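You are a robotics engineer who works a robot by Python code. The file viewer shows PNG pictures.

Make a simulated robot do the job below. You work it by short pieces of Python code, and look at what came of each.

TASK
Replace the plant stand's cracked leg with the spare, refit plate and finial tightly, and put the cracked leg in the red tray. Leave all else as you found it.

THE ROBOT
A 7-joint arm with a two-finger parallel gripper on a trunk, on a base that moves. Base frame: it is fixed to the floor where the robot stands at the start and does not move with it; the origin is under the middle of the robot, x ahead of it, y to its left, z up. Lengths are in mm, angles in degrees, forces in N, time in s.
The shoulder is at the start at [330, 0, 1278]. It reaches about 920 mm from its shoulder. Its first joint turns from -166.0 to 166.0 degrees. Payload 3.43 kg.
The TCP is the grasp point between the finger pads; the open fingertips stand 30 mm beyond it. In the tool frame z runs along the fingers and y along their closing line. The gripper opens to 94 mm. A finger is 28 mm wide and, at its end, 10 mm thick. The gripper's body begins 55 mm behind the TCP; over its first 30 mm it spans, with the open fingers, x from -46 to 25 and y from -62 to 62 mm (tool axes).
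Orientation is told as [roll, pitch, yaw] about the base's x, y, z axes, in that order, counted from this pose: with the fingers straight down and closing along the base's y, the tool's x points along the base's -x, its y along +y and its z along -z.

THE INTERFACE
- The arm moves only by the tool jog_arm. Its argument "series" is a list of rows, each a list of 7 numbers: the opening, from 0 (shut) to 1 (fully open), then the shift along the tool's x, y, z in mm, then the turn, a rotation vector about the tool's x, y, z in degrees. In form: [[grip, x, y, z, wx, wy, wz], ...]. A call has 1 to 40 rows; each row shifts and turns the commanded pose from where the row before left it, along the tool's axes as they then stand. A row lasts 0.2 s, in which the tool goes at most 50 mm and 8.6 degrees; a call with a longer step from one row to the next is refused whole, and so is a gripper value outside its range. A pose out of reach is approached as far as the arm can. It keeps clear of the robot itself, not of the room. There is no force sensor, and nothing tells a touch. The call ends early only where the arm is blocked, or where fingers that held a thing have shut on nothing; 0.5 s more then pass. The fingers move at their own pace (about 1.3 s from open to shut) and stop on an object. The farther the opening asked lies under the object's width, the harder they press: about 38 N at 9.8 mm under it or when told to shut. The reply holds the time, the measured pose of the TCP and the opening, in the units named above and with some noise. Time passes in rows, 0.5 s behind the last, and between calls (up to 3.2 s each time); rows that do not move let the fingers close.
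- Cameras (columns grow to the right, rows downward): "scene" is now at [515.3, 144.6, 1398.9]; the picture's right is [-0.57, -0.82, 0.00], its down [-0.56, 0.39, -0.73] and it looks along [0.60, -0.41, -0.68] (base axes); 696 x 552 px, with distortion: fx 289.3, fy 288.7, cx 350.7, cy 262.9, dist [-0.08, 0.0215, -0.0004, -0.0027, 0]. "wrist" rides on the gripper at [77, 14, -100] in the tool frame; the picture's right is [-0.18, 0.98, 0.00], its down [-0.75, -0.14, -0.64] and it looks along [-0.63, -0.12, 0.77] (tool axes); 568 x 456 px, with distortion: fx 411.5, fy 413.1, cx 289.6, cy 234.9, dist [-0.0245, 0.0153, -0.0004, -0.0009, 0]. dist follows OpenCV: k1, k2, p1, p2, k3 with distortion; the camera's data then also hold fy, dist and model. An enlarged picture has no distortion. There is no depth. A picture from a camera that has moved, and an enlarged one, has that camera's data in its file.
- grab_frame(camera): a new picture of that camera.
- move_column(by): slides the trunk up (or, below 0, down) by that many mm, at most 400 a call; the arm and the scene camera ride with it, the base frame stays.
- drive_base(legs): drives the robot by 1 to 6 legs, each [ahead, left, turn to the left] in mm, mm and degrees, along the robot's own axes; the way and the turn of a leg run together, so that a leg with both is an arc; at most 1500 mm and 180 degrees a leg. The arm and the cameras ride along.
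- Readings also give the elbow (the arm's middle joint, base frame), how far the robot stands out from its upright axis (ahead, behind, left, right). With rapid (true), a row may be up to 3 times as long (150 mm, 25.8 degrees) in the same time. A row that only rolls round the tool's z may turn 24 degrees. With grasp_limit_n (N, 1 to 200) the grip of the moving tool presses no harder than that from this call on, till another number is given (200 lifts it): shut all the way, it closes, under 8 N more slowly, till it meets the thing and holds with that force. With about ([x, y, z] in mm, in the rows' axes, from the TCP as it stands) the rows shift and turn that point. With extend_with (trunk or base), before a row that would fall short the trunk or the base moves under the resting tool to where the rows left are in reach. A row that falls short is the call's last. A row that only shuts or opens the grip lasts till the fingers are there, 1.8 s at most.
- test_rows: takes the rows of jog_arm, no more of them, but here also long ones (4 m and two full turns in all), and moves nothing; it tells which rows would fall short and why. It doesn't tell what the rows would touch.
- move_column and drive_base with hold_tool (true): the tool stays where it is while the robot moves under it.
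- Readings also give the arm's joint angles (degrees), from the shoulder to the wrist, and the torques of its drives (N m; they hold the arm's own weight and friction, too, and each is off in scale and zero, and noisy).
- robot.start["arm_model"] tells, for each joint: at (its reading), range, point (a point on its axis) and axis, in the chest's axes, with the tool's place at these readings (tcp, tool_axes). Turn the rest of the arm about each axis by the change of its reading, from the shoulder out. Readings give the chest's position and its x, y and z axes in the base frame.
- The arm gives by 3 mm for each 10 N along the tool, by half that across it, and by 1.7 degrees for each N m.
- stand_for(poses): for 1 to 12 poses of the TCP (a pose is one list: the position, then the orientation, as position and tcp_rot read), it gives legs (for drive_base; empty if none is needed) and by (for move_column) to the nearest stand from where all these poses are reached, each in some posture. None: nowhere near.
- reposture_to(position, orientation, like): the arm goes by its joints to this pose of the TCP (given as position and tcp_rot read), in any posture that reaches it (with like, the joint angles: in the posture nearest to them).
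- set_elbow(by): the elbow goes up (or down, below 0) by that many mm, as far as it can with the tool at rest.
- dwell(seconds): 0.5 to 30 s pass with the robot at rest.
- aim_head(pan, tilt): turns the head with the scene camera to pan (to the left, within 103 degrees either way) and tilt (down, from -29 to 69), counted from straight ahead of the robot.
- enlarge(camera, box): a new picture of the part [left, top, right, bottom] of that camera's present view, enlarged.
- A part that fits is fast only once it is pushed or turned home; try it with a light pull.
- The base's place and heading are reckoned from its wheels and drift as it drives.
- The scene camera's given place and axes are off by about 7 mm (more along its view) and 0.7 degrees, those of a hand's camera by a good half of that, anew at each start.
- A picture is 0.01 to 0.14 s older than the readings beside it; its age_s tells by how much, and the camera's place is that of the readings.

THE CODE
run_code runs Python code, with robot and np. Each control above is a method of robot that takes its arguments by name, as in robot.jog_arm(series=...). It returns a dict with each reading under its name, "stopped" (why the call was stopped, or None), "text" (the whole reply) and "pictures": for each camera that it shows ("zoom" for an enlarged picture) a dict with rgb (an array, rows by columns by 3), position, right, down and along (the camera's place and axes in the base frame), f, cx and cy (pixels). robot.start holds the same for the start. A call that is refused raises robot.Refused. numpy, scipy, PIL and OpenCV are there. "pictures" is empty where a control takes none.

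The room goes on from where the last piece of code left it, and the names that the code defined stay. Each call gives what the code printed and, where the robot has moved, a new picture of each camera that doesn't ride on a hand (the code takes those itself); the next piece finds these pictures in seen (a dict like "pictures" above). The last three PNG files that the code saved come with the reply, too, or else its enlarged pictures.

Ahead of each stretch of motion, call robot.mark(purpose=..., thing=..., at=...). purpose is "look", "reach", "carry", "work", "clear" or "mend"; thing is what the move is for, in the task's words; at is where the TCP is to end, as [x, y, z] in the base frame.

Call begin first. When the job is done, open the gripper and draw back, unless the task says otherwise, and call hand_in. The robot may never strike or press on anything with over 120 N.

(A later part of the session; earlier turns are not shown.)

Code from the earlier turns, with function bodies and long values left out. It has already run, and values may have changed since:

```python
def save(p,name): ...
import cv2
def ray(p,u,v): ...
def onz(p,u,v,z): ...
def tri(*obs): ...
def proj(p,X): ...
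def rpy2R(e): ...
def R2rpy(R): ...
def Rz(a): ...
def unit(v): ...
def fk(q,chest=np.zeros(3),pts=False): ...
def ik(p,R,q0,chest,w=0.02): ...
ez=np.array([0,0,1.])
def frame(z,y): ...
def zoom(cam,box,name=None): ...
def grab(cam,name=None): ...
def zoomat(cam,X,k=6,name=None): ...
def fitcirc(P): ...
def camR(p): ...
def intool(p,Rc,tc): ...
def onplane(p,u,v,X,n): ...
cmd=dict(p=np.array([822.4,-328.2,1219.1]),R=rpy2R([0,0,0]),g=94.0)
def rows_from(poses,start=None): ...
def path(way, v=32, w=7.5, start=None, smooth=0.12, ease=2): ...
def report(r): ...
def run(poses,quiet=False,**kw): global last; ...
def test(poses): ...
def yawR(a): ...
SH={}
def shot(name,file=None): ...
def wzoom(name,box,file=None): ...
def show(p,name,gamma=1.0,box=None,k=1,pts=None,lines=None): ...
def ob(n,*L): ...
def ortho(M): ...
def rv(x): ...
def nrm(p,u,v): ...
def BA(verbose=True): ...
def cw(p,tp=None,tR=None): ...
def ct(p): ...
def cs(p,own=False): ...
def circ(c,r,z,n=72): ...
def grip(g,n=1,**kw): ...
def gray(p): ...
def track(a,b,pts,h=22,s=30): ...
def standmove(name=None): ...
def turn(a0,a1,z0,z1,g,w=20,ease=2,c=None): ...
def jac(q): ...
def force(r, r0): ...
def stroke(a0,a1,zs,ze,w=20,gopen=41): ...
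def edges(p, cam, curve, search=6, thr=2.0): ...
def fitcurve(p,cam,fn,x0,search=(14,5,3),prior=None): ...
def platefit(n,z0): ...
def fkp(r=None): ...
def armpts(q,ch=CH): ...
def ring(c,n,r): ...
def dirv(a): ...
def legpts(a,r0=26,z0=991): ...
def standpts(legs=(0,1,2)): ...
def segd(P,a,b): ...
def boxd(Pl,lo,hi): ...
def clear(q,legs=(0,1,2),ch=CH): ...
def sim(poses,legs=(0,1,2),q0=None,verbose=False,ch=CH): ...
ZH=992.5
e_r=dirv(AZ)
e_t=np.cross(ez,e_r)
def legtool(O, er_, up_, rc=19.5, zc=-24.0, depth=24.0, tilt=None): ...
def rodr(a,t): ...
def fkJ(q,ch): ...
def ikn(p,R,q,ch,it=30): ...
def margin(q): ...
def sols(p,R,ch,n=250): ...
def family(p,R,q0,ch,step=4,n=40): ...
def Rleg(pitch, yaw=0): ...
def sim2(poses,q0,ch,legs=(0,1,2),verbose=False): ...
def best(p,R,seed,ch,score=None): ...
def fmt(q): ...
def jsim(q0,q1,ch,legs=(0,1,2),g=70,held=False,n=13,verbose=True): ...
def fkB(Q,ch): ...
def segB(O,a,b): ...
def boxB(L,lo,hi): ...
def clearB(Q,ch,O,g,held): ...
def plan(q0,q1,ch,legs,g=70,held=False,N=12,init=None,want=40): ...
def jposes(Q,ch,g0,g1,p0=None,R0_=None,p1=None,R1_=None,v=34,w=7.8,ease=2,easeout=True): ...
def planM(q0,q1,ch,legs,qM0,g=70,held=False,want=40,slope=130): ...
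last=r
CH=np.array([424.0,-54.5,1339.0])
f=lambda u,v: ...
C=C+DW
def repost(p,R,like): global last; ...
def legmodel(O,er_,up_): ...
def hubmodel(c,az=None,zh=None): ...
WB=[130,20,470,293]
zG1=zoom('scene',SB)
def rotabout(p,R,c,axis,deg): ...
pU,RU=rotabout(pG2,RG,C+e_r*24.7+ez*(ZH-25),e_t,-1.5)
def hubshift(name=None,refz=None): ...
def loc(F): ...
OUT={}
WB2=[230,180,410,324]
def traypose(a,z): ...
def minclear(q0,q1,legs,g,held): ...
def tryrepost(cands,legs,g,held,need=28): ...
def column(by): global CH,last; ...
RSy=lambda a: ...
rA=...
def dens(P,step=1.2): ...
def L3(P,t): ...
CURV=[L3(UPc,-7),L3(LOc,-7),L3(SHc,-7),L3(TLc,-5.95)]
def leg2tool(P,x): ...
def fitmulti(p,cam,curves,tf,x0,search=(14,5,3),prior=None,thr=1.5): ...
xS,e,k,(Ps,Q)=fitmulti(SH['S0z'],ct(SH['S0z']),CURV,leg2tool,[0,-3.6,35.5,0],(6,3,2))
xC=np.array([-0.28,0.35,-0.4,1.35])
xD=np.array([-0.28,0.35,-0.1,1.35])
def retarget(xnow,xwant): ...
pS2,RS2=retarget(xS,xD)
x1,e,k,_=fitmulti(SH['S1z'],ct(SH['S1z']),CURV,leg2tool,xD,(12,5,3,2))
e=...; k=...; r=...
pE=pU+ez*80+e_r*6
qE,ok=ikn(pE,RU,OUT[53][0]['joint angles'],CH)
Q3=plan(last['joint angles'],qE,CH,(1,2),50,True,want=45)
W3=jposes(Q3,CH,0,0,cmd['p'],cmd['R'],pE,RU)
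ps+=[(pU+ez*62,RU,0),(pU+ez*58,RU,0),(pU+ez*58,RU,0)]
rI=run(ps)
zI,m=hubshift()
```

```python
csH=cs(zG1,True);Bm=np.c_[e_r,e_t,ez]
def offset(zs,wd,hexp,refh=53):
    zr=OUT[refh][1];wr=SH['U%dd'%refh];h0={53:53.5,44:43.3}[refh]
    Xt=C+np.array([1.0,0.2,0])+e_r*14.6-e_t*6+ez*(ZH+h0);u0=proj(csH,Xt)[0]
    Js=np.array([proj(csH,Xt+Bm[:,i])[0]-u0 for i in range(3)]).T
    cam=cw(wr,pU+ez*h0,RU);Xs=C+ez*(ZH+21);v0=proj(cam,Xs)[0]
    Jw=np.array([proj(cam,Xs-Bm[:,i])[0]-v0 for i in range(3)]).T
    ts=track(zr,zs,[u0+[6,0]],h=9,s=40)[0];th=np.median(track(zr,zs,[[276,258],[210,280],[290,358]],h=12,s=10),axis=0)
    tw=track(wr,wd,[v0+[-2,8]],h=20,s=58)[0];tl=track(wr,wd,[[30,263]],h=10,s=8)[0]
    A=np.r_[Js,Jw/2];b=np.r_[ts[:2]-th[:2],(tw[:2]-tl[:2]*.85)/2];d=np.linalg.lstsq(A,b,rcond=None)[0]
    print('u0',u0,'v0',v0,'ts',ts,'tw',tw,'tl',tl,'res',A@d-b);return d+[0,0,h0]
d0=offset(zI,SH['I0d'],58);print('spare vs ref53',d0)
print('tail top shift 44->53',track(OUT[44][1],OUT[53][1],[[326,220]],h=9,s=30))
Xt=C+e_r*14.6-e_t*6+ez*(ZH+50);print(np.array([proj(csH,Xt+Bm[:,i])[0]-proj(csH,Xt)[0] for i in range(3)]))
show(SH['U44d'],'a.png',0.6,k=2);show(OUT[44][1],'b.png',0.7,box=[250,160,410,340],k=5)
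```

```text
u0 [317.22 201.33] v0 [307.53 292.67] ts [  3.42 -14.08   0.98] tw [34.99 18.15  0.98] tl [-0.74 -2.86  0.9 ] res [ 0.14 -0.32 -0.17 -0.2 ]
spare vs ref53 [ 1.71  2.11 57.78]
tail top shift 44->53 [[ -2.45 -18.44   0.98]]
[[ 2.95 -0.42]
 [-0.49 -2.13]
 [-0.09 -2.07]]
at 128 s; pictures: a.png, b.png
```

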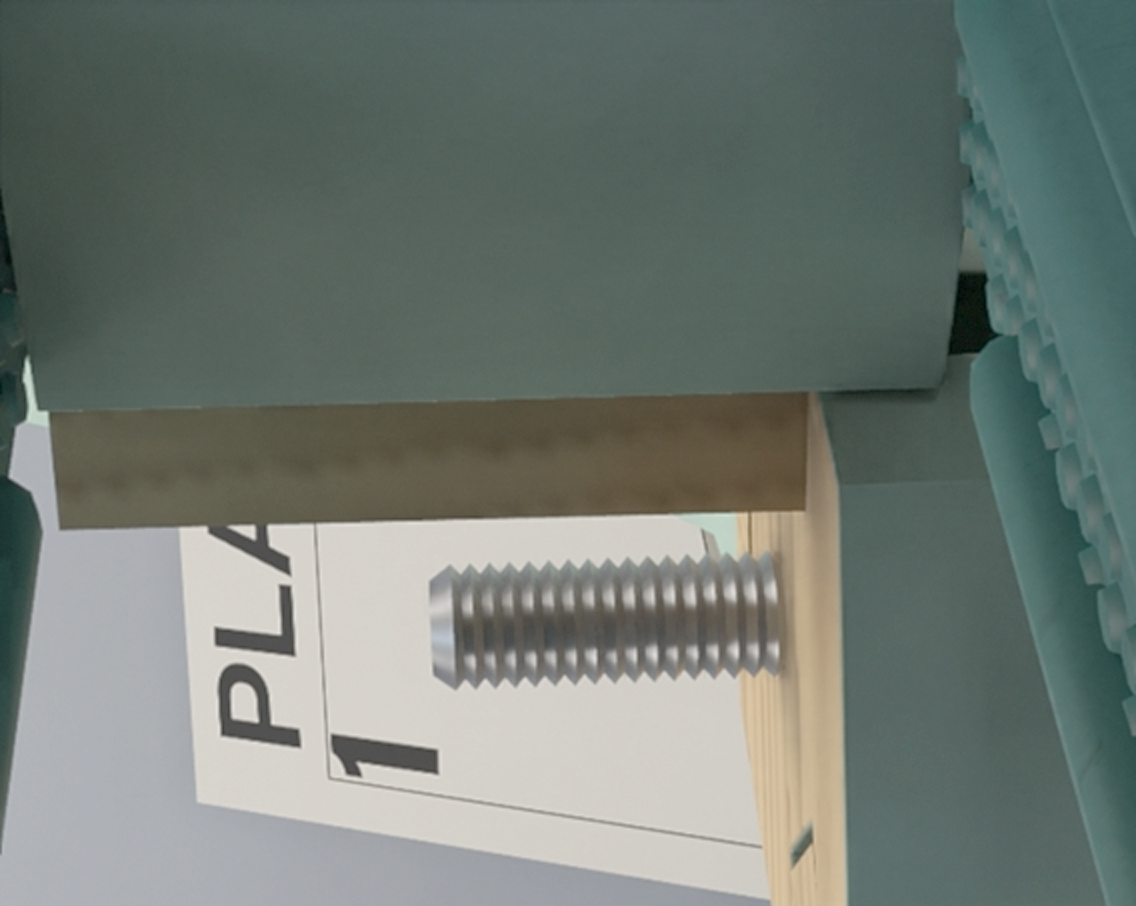

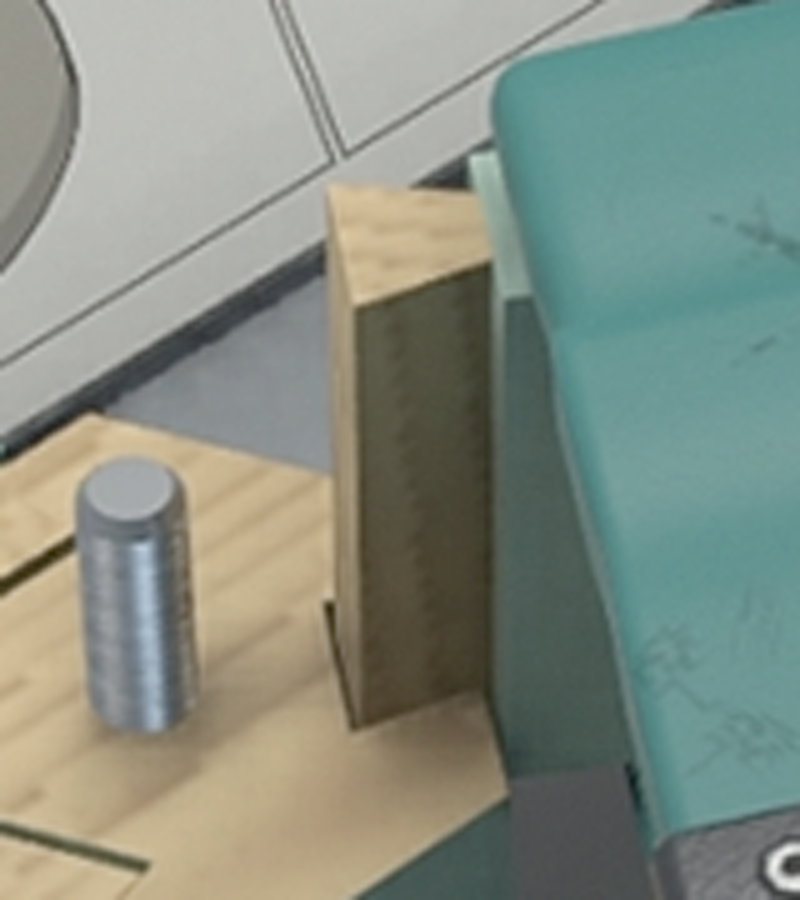

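```python
def track(a,b,pts,h=22,s=30):
    A,B=gray(a).astype(np.float32),gray(b).astype(np.float32);out=[];P=160
    A=cv2.copyMakeBorder(A,P,P,P,P,cv2.BORDER_REPLICATE);B=cv2.copyMakeBorder(B,P,P,P,P,cv2.BORDER_REPLICATE)
    for u,v in np.round(pts).astype(int)+P:
        m=cv2.matchTemplate(B[v-h-s:v+h+s+1,u-h-s:u+h+s+1],A[v-h:v+h+1,u-h:u+h+1],cv2.TM_CCOEFF_NORMED)
        _,mx,_,(i,j)=cv2.minMaxLoc(m);dx=dy=0
        if 0<i<2*s and 0<j<2*s:
            dx=.5*(m[j,i-1]-m[j,i+1])/(m[j,i-1]-2*m[j,i]+m[j,i+1]);dy=.5*(m[j-1,i]-m[j+1,i])/(m[j-1,i]-2*m[j,i]+m[j+1,i])
        out.append([i-s+dx,j-s+dy,mx])
    return np.array(out)
def offset(zs,wd,refh=44):
    zr=OUT[refh][1];wr=SH['U%dd'%refh];h0={53:53.0,44:43.3}[refh]
    Xt=C+np.array([1.0,0.2,0])+e_r*14.6-e_t*6+ez*(ZH+h0+4);u0=proj(csH,Xt)[0]
    Js=np.array([proj(csH,Xt+Bm[:,i])[0]-u0 for i in range(3)]).T
    cam=cw(wr,pU+ez*(h0+4),RU);Xs=C+ez*(ZH+21);v0=proj(cam,Xs)[0]
    Jw=np.array([proj(cam,Xs-Bm[:,i])[0]-v0 for i in range(3)]).T
    ts=track(zr,zs,[{44:[326,220],53:[324,202]}[refh]],h=9,s=40)[0];th=np.median(track(zr,zs,[[276,258],[210,280],[290,358]],h=12,s=10),axis=0)
    tw=track(wr,wd,[{44:[222,313],53:[300,301]}[refh]],h=34,s=120)[0];tl=track(wr,wd,[[30,263]],h=10,s=8)[0]
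    A=np.r_[Js,Jw/2];b=np.r_[ts[:2]-th[:2],(tw[:2]-tl[:2]*.85)/2];d=np.linalg.lstsq(A,b,rcond=None)[0]
    print('   ts',ts,'tw',tw,'tl',tl,'res',A@d-b);return d+[0,0,h0]
print('ref53 vs 44',offset(OUT[53][1],SH['U53d']));d0=offset(zI,SH['I0d']);print('spare vs 44',d0)
robot.mark(purpose='work',thing='spare leg',at=[float(v) for v in pU])
pI=pU-e_r*(d0[0]-0.35)-e_t*d0[1]
RI=rodr(e_t,np.radians(0.15))@RU
r=run([(pI+ez*55.5,RI,0),(pI+ez*52.5,RI,0),(pI+ez*52,RI,0)]);print(loc(force(r,rI)))
wzoom('I1d',WB2);zI1,m=hubshift();d1=offset(zI1,SH['I1d']);print('spare vs 44',d1)
show(SH['I1d'],'a.png',0.6,k=2);show(zI1,'b.png',0.7,box=[250,160,410,340],k=5)
```

```text
ts [ -2.45 -18.44   0.98] tw [ 80.41 -11.97   0.96] tl [ 0.06 -0.06  1.  ] res [ 0.06 -0.12 -0.06 -0.08]
ref53 vs 44 [-0.67 -0.88 53.45]
   ts [  1.69 -32.85   0.98] tw [115.27   6.61   0.93] tl [-0.74 -2.9   0.9 ] res [ 0.05 -0.1  -0.05 -0.06]
spare vs 44 [ 1.23  1.19 57.79]
t 128.7 pos [924.2, -134.6, 1021.7] err [ 0.96 -0.25  0.69] rot [-90.2, 6.9, 66.2] rerr [-0.03 -0.2  -0.16] open 49.9 stopped None
   q [-53.3, 75.6, 129.7, 123.4, 49.5, -61.4, 147.4] tau [0.05, 16.17, -9.08, 3.91, 1.11, -0.67, -0.13] chest [422.4, -54.2, 1340.9] elbow [656.3, 212.3, 1223.6]
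[ 0.36 -2.58  0.01]
hub shift [[-0.1, -0.2], [-0.3, -0.2], [-0.2, -0.2], [2.9, -6.1], [-0.0, -0.1]]
   ts [ -0.79 -16.71   0.99] tw [67.67 -8.72  0.97] tl [-0.73 -2.9   0.9 ] res [-0.01  0.03  0.01  0.02]
spare vs 44 [-0.07 -0.53 51.92]
at 129 s; pictures: scene, a.png, b.png
```

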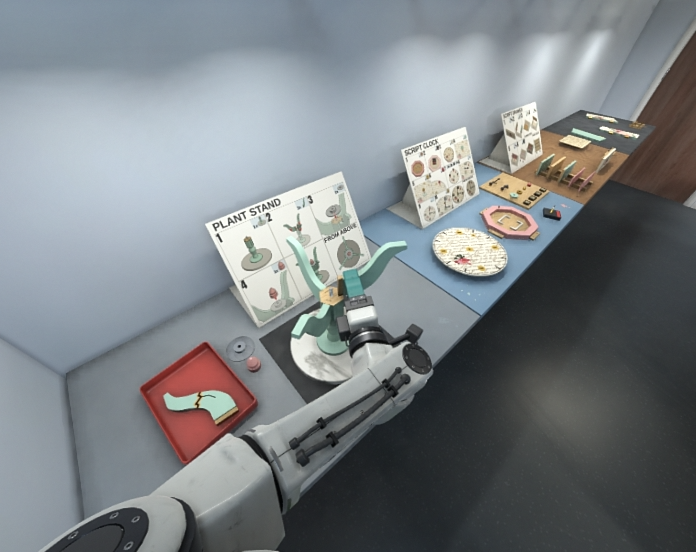

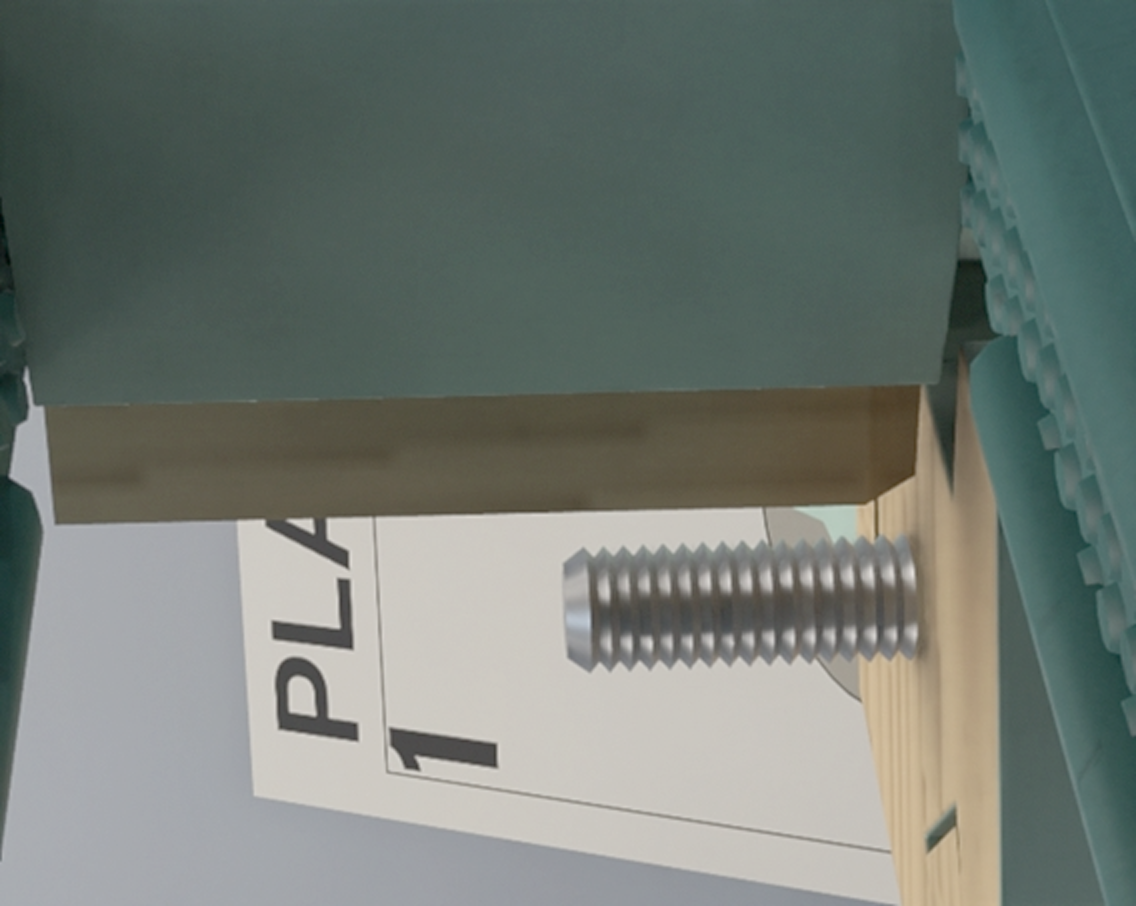

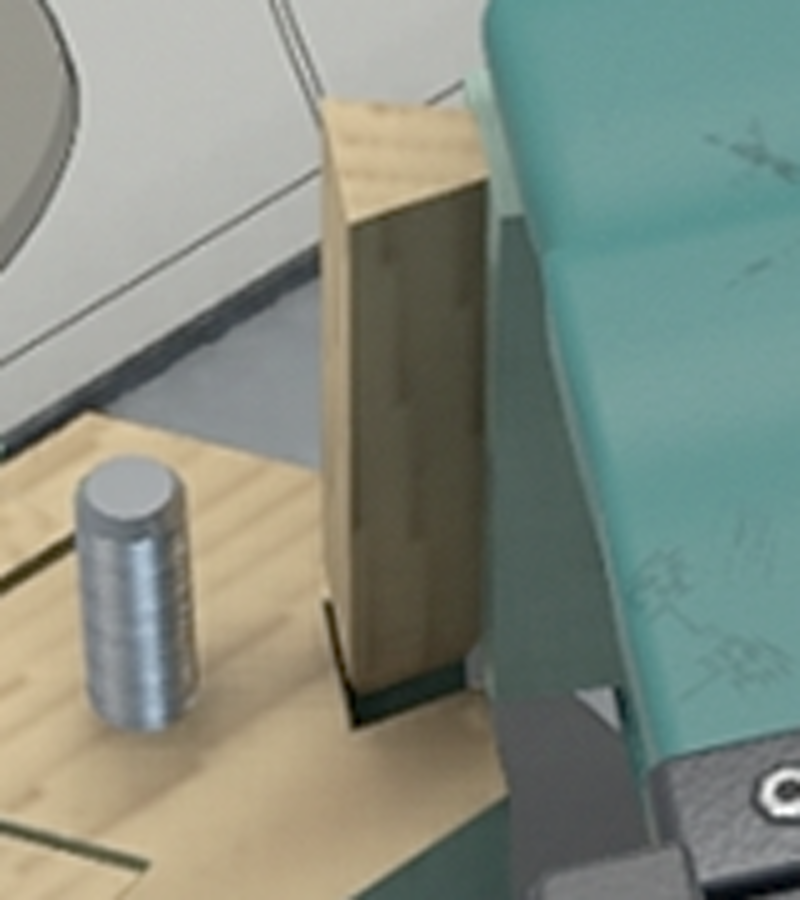

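```python
rI1=last;pI=pI+e_r*0.3+e_t*0.3
r=run([(pI+ez*51,RI,0),(pI+ez*49.3,RI,0),(pI+ez*47.5,RI,0)]);F=loc(force(r,rI1));print(F)
wzoom('I2d',WB2);zI2,m=hubshift();d2=offset(zI2,SH['I2d']);print('spare vs 44',d2)
if d2[2]<48.6 and F[2]>-6 and m<1.5:
    for h,v in ((42,2.5),(3,7)):
        r=run(path([(pI+ez*h,RI,0)],v=v,ease=1));F=loc(force(r,rI1));print(F,'fk',loc(fkp()-pU));zI2,m=hubshift()
        if F[2]<-7 or m>1.5: break
wzoom('I3',WB);show(SH['I3'],'a.png',0.6,k=2);show(zI2,'b.png',0.8,box=[160,150,500,420],k=3)
```

```text
t 129.8 pos [925.0, -136.8, 1017.4] err [ 1.6  -2.05  0.89] rot [-90.2, 6.9, 66.2] rerr [-0.03 -0.2  -0.16] open 49.9 stopped None
   q [-53.1, 75.1, 129.9, 122.8, 49.9, -61.4, 147.3] tau [0.17, 15.83, -8.92, 3.43, 1.06, -0.54, -0.09] chest [422.3, -54.2, 1341.0] elbow [656.1, 210.1, 1223.2]
[ 0.06  1.54 -1.37]
hub shift [[-0.0, -0.3], [-0.3, -0.2], [-0.1, -0.3], [6.9, -13.1], [0.0, -0.2]]
   ts [  1.1  -10.69   0.99] tw [37.55  0.36  0.98] tl [-0.72 -2.9   0.9 ] res [-0.    0.01  0.    0.  ]
spare vs 44 [ 0.56  0.22 48.08]
t 130.8 pos [924.5, -134.3, 1010.0] err [ 1.1   0.45 -1.01] rot [-90.2, 6.9, 66.2] rerr [-0.03 -0.2  -0.16] open 49.9 stopped None
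   q [-53.0, 74.5, 130.3, 122.1, 50.7, -61.3, 146.8] tau [-0.03, 15.63, -8.88, 3.2, 1.09, -0.53, -0.18] chest [422.3, -54.2, 1341.0] elbow [654.9, 210.2, 1214.9]
[-0.23  1.9  -1.8 ] fk [ 1.06  1.32 42.68]
hub shift [[-0.0, -0.3], [-0.3, -0.2], [-0.2, -0.2], [2.9, -6.0], [-0.0, -0.1]]
t 132.6 pos [924.3, -135.2, 972.8] err [ 0.9  -0.45  0.79] rot [-90.2, 6.9, 66.2] rerr [-0.03 -0.2  -0.16] open 49.9 stopped None
   q [-52.3, 70.2, 133.1, 116.4, 56.0, -61.1, 143.9] tau [0.48, 15.41, -8.33, 3.8, 1.1, -0.39, -0.15] chest [422.4, -54.2, 1341.0] elbow [653.1, 198.7, 1189.1]
[ 0.75  0.22 -1.65] fk [-0.13  1.08  3.07]
hub shift [[-0.1, -0.3], [-0.3, -0.3], [-0.2, -0.3], [2.9, -6.0], [-0.0, -0.1]]
at 133 s; pictures: scene, a.png, b.png
```

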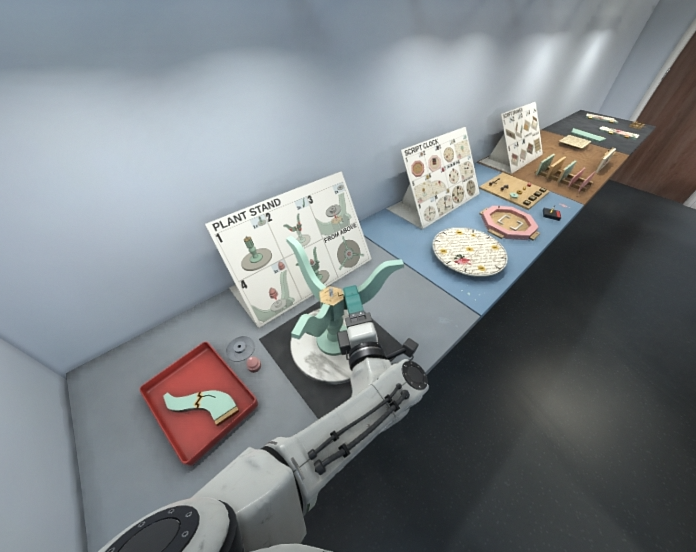

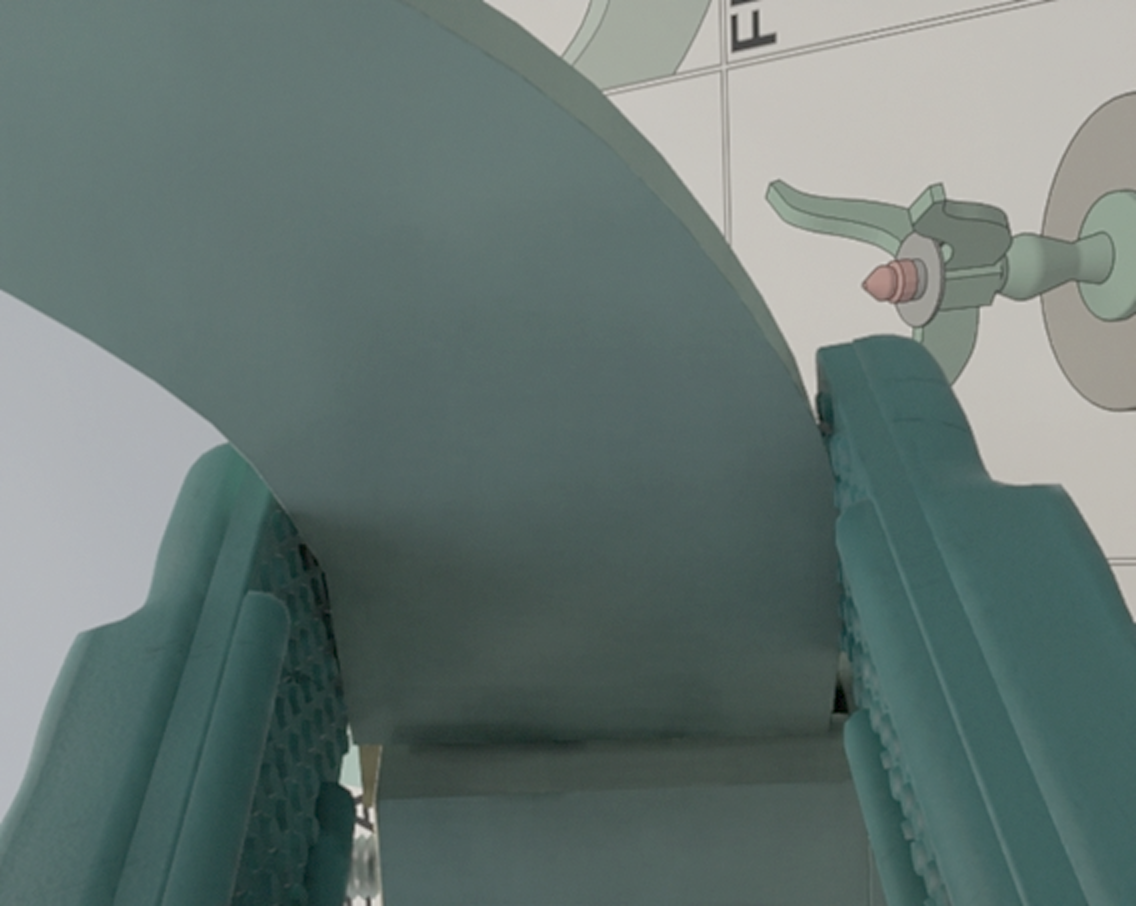

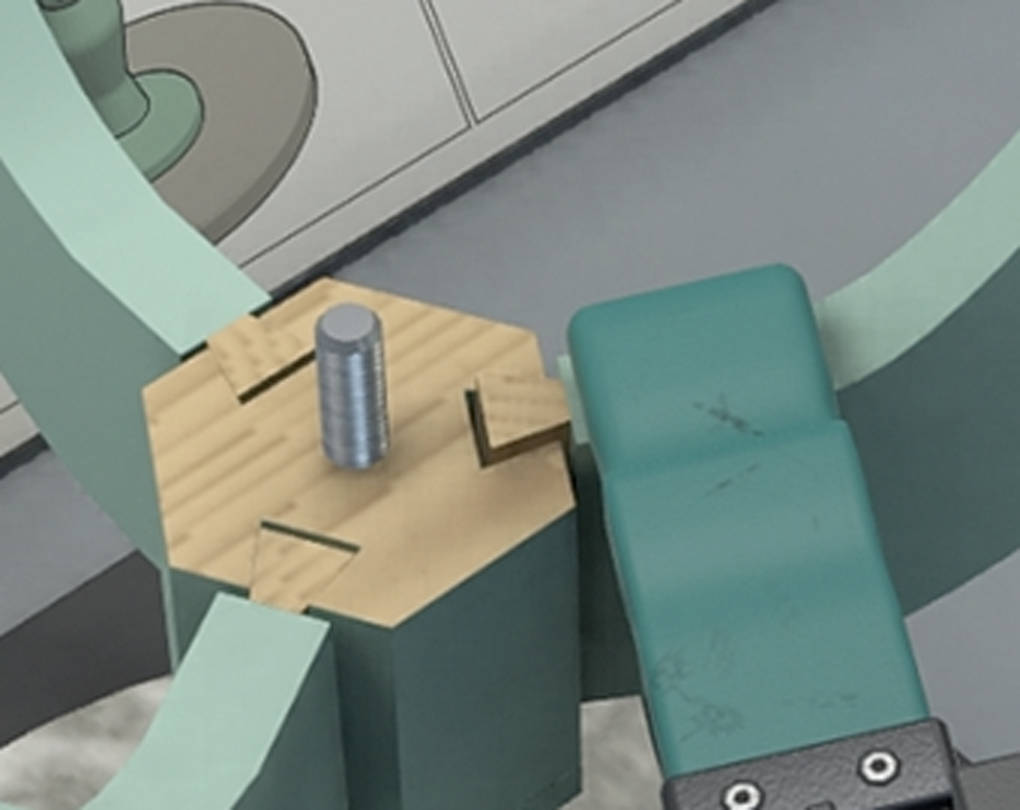

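```python
r0=last
r=run([(pI+ez*1.2,RI,0),(pI-ez*0.4,RI,0),(pI-ez*1.4,RI,0)]);print(loc(force(r,r0)),'fk',loc(fkp()-pU));zI3,m=hubshift()
show(zI3,'b.png',0.8,box=[160,150,500,420],k=3)
# plan the way on to the plate
PP2=np.array([1086.6,101.5,831.3]);PF2=np.array([1020.6,89,830.5])
for dz in (-120,-180):
    for yw in (200,230,260): print(dz,yw,'P',fmt(best(PP2,yawR(yw),[-30,78,90,35,-80,-80,150],CH+ez*dz,lambda q:-abs(q[1]-76))),'F',fmt(best(PF2,yawR(yw),[-30,78,90,55,-80,-80,150],CH+ez*dz,lambda q:-abs(q[1]-76))))
for P_ in (PP2,PF2):
    q=best(P_,yawR(200),[-30,78,90,35,-80,-80,150],CH-ez*170,lambda q:-abs(q[1]-76));print({k:round(v) for k,v in clear(q,(0,1,2),CH-ez*170)[0].items()})
print('hub',fmt(best(C+ez*1036,yawR(200),[-30,78,90,80,-80,-80,110],CH,lambda q:-abs(q[1]-78))))
```

```text
t 133.4 pos [924.0, -135.5, 968.6] err [ 0.6  -0.75  0.99] rot [-90.4, 6.8, 66.3] rerr [-0.02 -0.42 -0.04] open 49.9 stopped None
   q [-52.2, 69.7, 133.3, 115.8, 56.6, -61.2, 143.7] tau [1.11, 14.88, -7.21, 4.01, 0.55, -0.02, -0.1] chest [422.3, -54.1, 1341.1] elbow [651.1, 193.8, 1186.0]
[ 0.97 -0.47 -2.03] fk [ 0.07  1.31 -0.32]
hub shift [[0.2, -0.3], [-0.1, -0.1], [-0.1, -0.3], [-0.0, -0.2], [0.1, -0.1]]
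-120 200 P none F [-43, 76, 98, 50, -84, -75, 152] m20
-120 230 P [-18, 74, -51, 2, 50, -76, 150] m0 F [-43, 76, 99, 50, -85, -74, 121] m40
-120 260 P [-18, 74, -50, 2, 50, -76, 120] m0 F [-43, 76, 98, 50, -84, -75, 91] m39
-180 200 P [-29, 76, 70, 22, -67, -84, 168] m4 F [-45, 76, 86, 56, -76, -85, 150] m22
-180 230 P [-29, 76, 70, 22, -66, -85, 138] m20 F [-45, 77, 87, 55, -77, -85, 120] m30
-180 260 P [-29, 76, 69, 23, -66, -85, 108] m20 F [-45, 76, 86, 56, -76, -85, 90] m29
{'upper': 70, 'elbow': 60, 'fore1': 55, 'fore': 65, 'wrist': 63, 'cam': 45, 'body': 34, 'wall': 265, 'table': 89}
{'upper': 168, 'elbow': 158, 'fore1': 128, 'fore': 106, 'wrist': 94, 'cam': 71, 'body': 61, 'wall': 186, 'table': 89}
hub [-37, 79, 91, 78, -79, -87, 118] m27
at 133 s; pictures: scene, b.png
```

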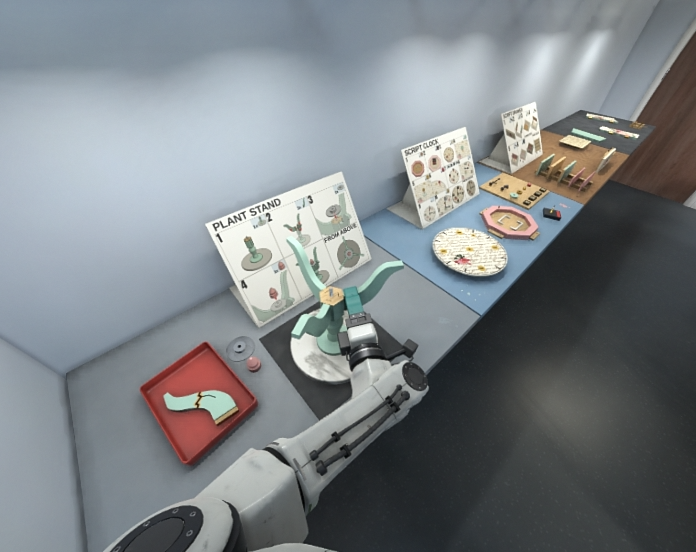

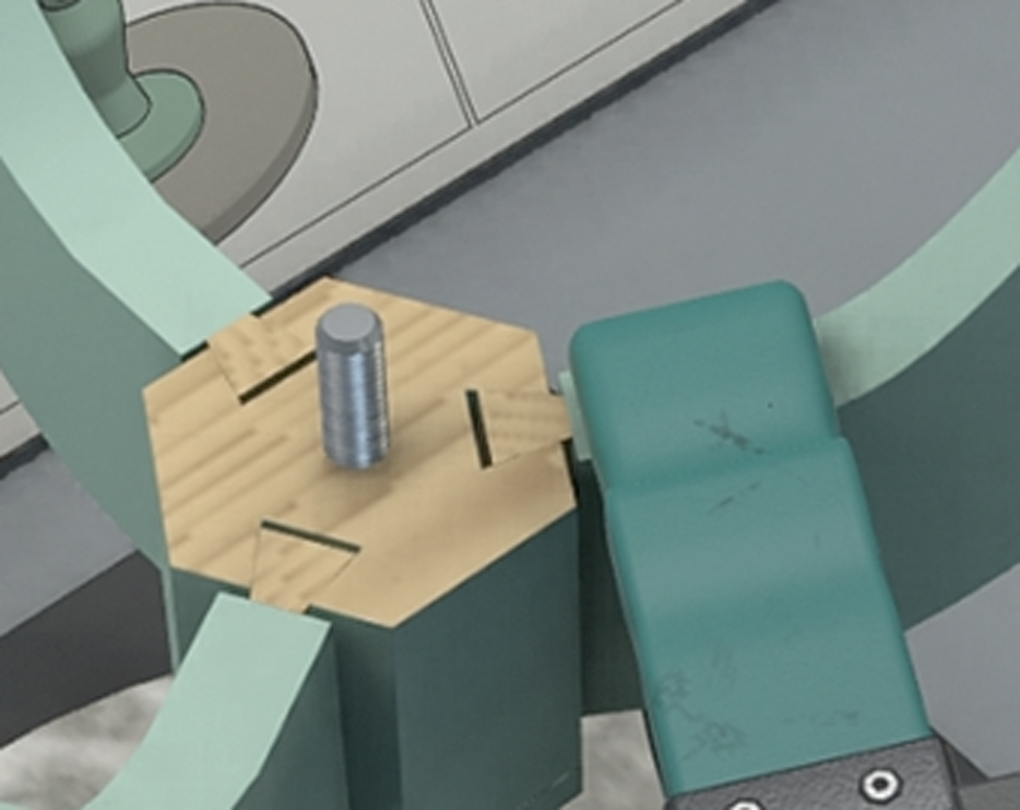

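```python
robot.mark(purpose='clear',thing='spare leg',at=[float(v) for v in pI-e_t*58])
run([(cmd['p'],cmd['R'],66)])
zI4,m=hubshift();print('leg vs old leg',track(zG1,zI4,[[318,293],[350,280],[690,110],[600,130]],h=10,s=10))
pB2=pI-e_t*58;qB2,ok=ikn(pB2,RI,last['joint angles'],CH);print(fmt(qB2))
pE=PP2*[1,1,0]-[140,20,0]+ez*1125
qE=best(pE,yawR(200),[-55,78,85,90,-75,-95,140],CH,lambda q:-abs(q[1]-80));print(fmt(qE))
Q4=plan(qB2,qE,CH,(0,1,2),60,False,want=40,init=[0,5,-10,25,0,0,0])
W4=jposes(Q4,CH,66,44,pB2,RI,pE,yawR(200))
ps=path([(pI-e_t*20,RI,66)]+W4,v=32,w=7.8,ease=2);q=sim2(ps,last['joint angles'],CH,verbose=True);test(ps)
```

```text
t 134.2 pos [924.8, -136.1, 967.2] err [ 1.4  -1.35 -0.41] rot [-89.9, 6.7, 66.3] rerr [ 0.27 -0.01 -0.1 ] open 65.8 stopped None
   q [-52.1, 69.8, 133.3, 115.8, 56.0, -61.0, 144.0] tau [0.7, 16.54, -8.23, 3.89, 0.92, -0.49, -0.14] chest [422.4, -54.3, 1340.9] elbow [653.1, 193.7, 1188.4]
hub shift [[-0.4, -0.2], [-0.7, 0.1], [-0.6, -0.1], [2.0, -5.0], [-0.3, -0.0]]
leg vs old leg [[-0.08  0.91  0.98]
 [-0.99 -0.32  0.59]
 [-2.83  1.04  0.98]
 [ 1.16  0.09  1.  ]]
[-59, 71, 140, 124, 61, -64, 145] m6
[-57, 80, 78, 81, -78, -100, 138] m14
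cost 2674
[-59.  71. 140. 124.  61. -64. 145.] [ 870. -112.  969.] [ 0.92 -0.4   0.  ] fing 23
[-60.  74. 136. 131.  49. -66. 144.] [ 862. -107.  994.] [ 0.94 -0.33 -0.08] fing 32
[-61.  76. 131. 136.  36. -68. 144.] [ 860. -102. 1019.] [ 0.95 -0.28 -0.16] fing 39
[-61.  78. 124. 138.  24. -69. 142.] [ 868.  -98. 1041.] [ 0.95 -0.22 -0.23] fing 40
[-61.  80. 117. 138.  12. -72. 141.] [ 880.  -93. 1062.] [ 0.94 -0.15 -0.3 ] fing 39
[-60.  80. 110. 137.   0. -74. 140.] [ 896.  -84. 1080.] [ 0.93 -0.07 -0.37] fing 39
[-59.  81. 103. 133. -11. -77. 139.] [ 914.  -72. 1092.] [ 0.89  0.02 -0.45] fing 40
[-58.  81.  97. 128. -22. -80. 138.] [ 929.  -56. 1101.] [ 0.83  0.1  -0.55] fing 40
[-57.  80.  92. 122. -32. -83. 137.] [ 940.  -36. 1108.] [ 0.74  0.18 -0.65] fing 40
[-57.  80.  88. 115. -42. -87. 137.] [ 947.  -13. 1112.] [ 0.61  0.22 -0.76] fing 40
[-56.  80.  84. 108. -52. -90. 137.] [ 950.   10. 1114.] [ 0.47  0.23 -0.85] fing 42
[-56.  80.  82.  99. -61. -93. 137.] [ 950.   34. 1117.] [ 0.31  0.19 -0.93] fing 48
[-56.  80.  79.  90. -70. -97. 138.] [ 949.   58. 1121.] [ 0.15  0.12 -0.98] fing 57
[ -57.   80.   78.   81.  -78. -100.  138.] [ 947.   81. 1125.] [ 0.  0. -1.] fing 71
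[ 914. -131.  968.] [-54.  70. 135. 118.  57. -62. 144.] [ 647.  203. 1188.] True fing -7
[ 895. -122.  969.] [-56.  70. 137. 120.  58. -63. 145.] [ 636.  213. 1189.] True fing 7
[ 874. -113.  975.] [-59.  71. 138. 125.  57. -64. 145.] [ 623.  226. 1195.] True fing 18
[ 864. -108.  989.] [-61.  73. 137. 129.  51. -65. 145.] [ 616.  235. 1204.] True fing 29
[ 861. -104. 1008.] [-62.  75. 133. 134.  42. -66. 145.] [ 614.  242. 1217.] True fing 35
[ 864. -101. 1027.] [-62.  76. 128. 137.  32. -67. 144.] [ 616.  246. 1230.] True fing 39
[ 871.  -97. 1046.] [-62.  78. 122. 138.  21. -69. 143.] [ 621.  247. 1241.] True fing 39
[ 882.  -92. 1063.] [-61.  79. 116. 138.  11. -72. 142.] [ 627.  245. 1251.] True fing 38
[ 895.  -84. 1078.] [-60.  79. 110. 137.   1. -74. 141.] [ 634.  243. 1259.] True fing 39
[ 908.  -75. 1089.] [-59.  80. 105. 134.  -8. -76. 140.] [ 640.  240. 1264.] True fing 39
[ 920.  -65. 1096.] [-58.  80. 100. 131. -16. -79. 139.] [ 646.  237. 1267.] True fing 39
[ 930.  -53. 1102.] [-58.  80.  96. 127. -23. -81. 138.] [ 649.  234. 1270.] True fing 39
[ 938.  -40. 1106.] [-57.  80.  93. 124. -30. -83. 138.] [ 652.  232. 1272.] True fing 39
[ 943.  -27. 1109.] [-57.  80.  90. 120. -36. -85. 138.] [ 654.  231. 1273.] True fing 39
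[ 947.  -13. 1111.] [-57.  80.  87. 115. -42. -87. 138.] [ 655.  230. 1274.] True fing 40
[ 949.    0. 1113.] [-57.  79.  85. 111. -48. -89. 138.] [ 656.  230. 1274.] True fing 41
[ 950.   14. 1115.] [-56.  79.  83. 107. -53. -92. 138.] [ 656.  229. 1273.] True fing 43
[ 950.   28. 1117.] [-56.  79.  81. 102. -58. -94. 138.] [ 657.  229. 1272.] True fing 47
[ 950.   41. 1119.] [-56.  78.  79.  97. -62. -96. 138.] [ 657.  229. 1271.] True fing 52
[ 949.   55. 1121.] [-56.  78.  78.  92. -67. -98. 138.] [ 657.  228. 1269.] True fing 58
[ 948.   68. 1123.] [ -56.   77.   76.   87.  -71. -101.  138.] [ 657.  228. 1268.] True fing 65
[ 947.   77. 1124.] [ -56.   77.   75.   83.  -73. -102.  138.] [ 657.  227. 1266.] True fing 70
[ 947.   82. 1125.] [ -56.   77.   74.   81.  -74. -103.  138.] [ 657.  227. 1266.] True fing 73
   23 {'upper': 255, 'elbow': 245, 'fore1': 166, 'fore': 115, 'wrist': 51, 'cam': 103, 'body': 30, 'wall': 105, 'table': 116, 'fing': -7} 
   qend [ -56.   77.   74.   81.  -74. -103.  138.] elbow [ 657.  227. 1266.] margin [102.  44.   9.   9.  90.  12.  27.] step 11.0
23 rows: every row is in reach
at 134 s; pictures: scene, 284_zoom.png
```

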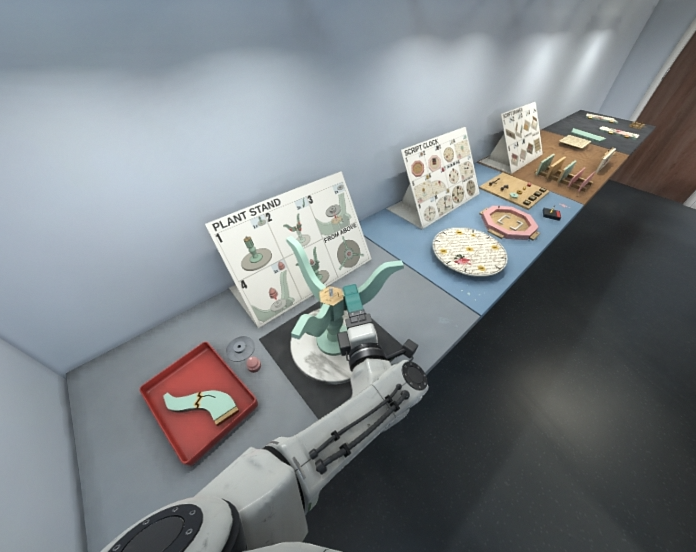

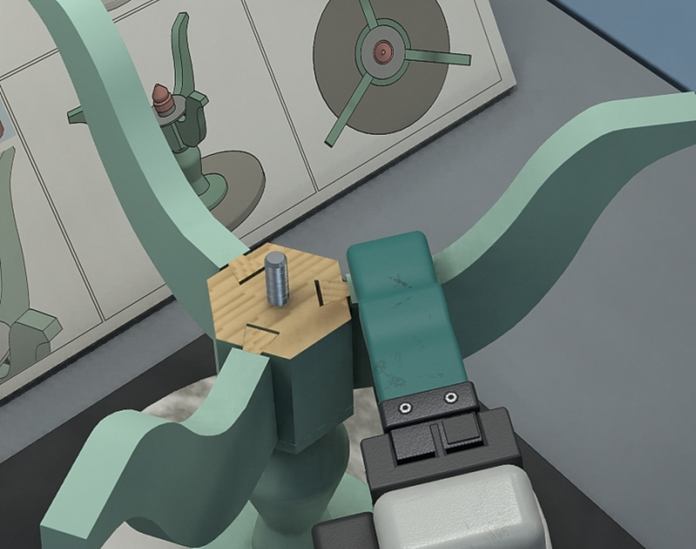

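```python
robot.mark(purpose='reach',thing='plate',at=[float(v) for v in PP2])
run(ps);rpre=last;zI5,m=hubshift('c.png');print(fkp())
r=robot.drive_base(legs=[[140,20,0]]);last=r;print(r['text'])
z3h=zoomat('scene',C+ez*990,6,'a.png');z3p=zoomat('scene',[1050,90,810],6,'b.png')
```

```text
t 139.3 pos [948.3, 80.7, 1124.8] err [ 1.7 -0.8 -0.2] rot [0.1, 0.1, -159.9] rerr [-0.06 -0.13  0.1 ] open 45.5 stopped None
   q [-56.0, 79.3, 77.4, 80.7, -77.3, -100.4, 137.8] tau [0.93, 22.83, -10.89, 1.48, -1.07, -0.1, -0.14] chest [422.4, -54.3, 1340.2] elbow [656.8, 232.5, 1279.3]
hub shift [[-0.2, -1.7], [-0.1, -1.8], [0.0, -1.8], [5.0, -12.0], [-0.0, -1.2]]
[ 948.76   78.48 1125.25]
time: 141.3
position: [1088.8, 97.2, 1123.2]
tcp_rot: [0.1, 0.1, -160.0]
opening: 45.5
joint angles: [-56.1, 79.3, 77.4, 80.8, -77.2, -100.4, 137.7]
joint torques: [0.12, 22.67, -10.7, 1.6, -1.0, -0.04, -0.14]
elbow: [797.2, 250.9, 1277.0]
trunk travel left (down, up): [-534.0, 76.0]
robot x, y, heading: [236.2, -33.5, -0.1]
stands out: [957.0, 450.0, 360.0, 311.0]
chest position: [563.5, -34.6, 1337.8]
chest axes: [[1.0, 0.0006, -0.0003], [-0.0006, 1.0, -0.0001], [0.0003, 0.0001, 1.0]]
head pan, tilt: [-34.6, 43.1]
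at 141 s; pictures: scene, c.png, a.png, b.png
```

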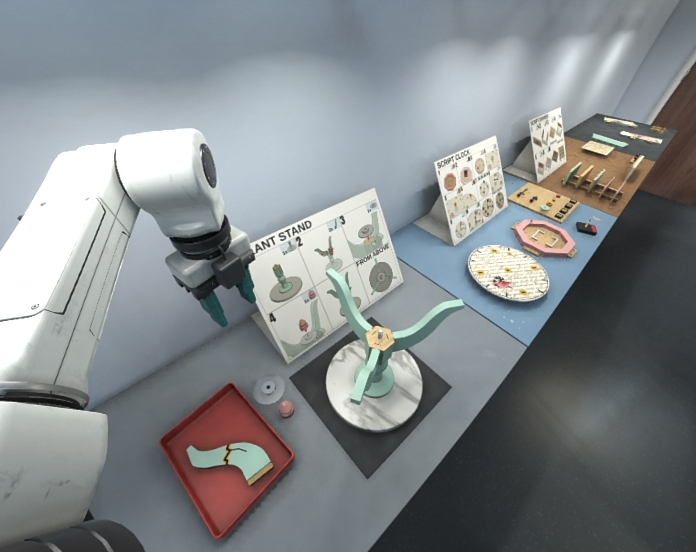

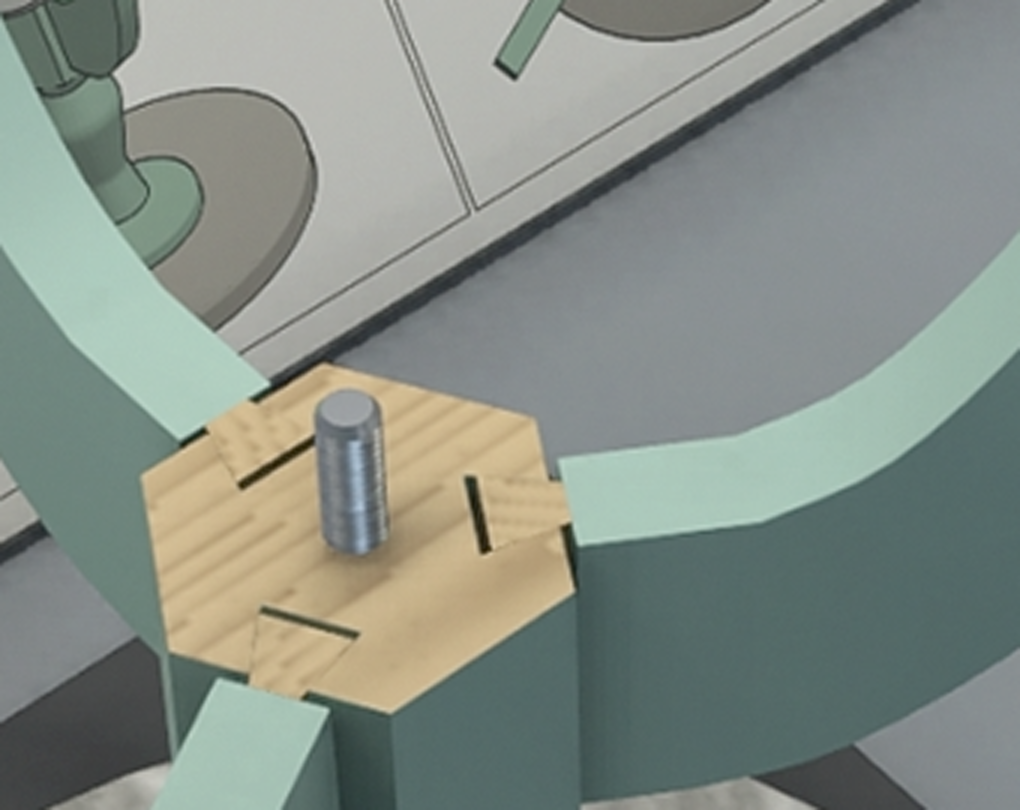

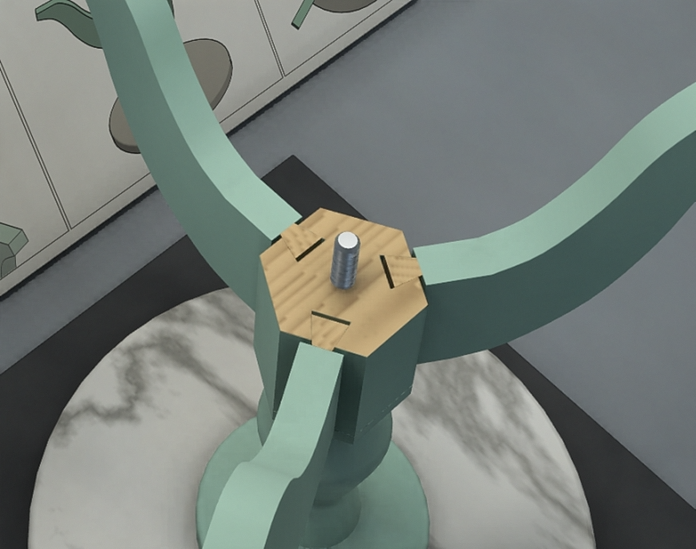

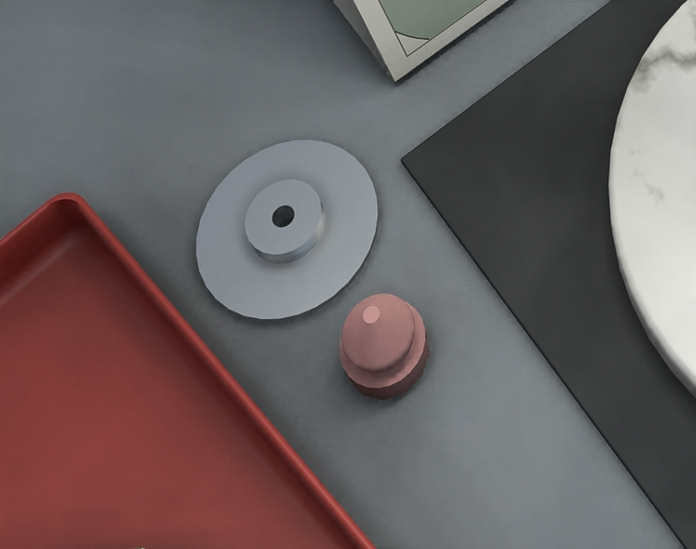

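```python
CH=np.array([563.5,-34.6,1337.8]);cmd.update(p=np.array([1088.6,98.8,1123.8]),R=yawR(200))
st=onz(cs(z3h,True),348,240,ZH+22);pp=onz(cs(z3p,True),283.5,216,812);pf=onz(cs(z3p,True),371.5,314.5,838.5);print(st,pp,pf,fkp())
C=np.r_[st[:2]-[1.1,-0.1],0];PP3=np.r_[pp[:2]-[1.2,-0.5],0];PF3=np.r_[pf[:2]-[1.2,-0.5],0]
robot.mark(purpose='reach',thing='plate',at=[float(PP3[0]),float(PP3[1]),832])
ps=path([(PP3+ez*856,yawR(197),44)],v=36,ease=3);sim2(ps,last['joint angles'],CH)
rA=run(ps+[ps[-1]]);x=platefit('Q0z',55)
show(SH['Q0z'],'a.png',0.7,k=2,lines=[proj(ct(SH['Q0z']),c) for c in (circ(x,36,x[2]),circ(x,15,x[2]-10),circ(x,4.3,x[2]-10))])
```

```text
[ 966.03 -105.96 1014.5 ] [1089.53  100.5   812.  ] [1023.31   88.55  838.5 ] [1088.01   99.15 1124.05]
   11 {'upper': 157, 'elbow': 148, 'fore1': 142, 'fore': 136, 'wrist': 72, 'cam': 44, 'body': 47, 'wall': 121, 'table': 113, 'fing': 88} 
   qend [-53.  60.  89.  62. -62. -77. 151.] elbow [ 786.  200. 1152.] margin [107.  45.  58.  60.  87.  15.  21.] step 3.0
t 143.9 pos [1087.9, 100.3, 856.1] err [-0.43 -0.7   0.1 ] rot [0.2, -0.2, -163.1] rerr [-0.25  0.13 -0.1 ] open 45.5 stopped None
   q [-53.2, 59.8, 89.3, 62.4, -62.6, -77.1, 150.9] tau [0.16, 21.38, -8.79, 3.31, -0.93, 0.04, -0.01] chest [563.5, -35.6, 1337.9] elbow [783.8, 200.2, 1148.1]
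Q0z plate in tool [ 0.23 -2.27 54.35] 0.33 100 fk [1088.36  100.68  856.73]
at 144 s; pictures: scene, a.png
```

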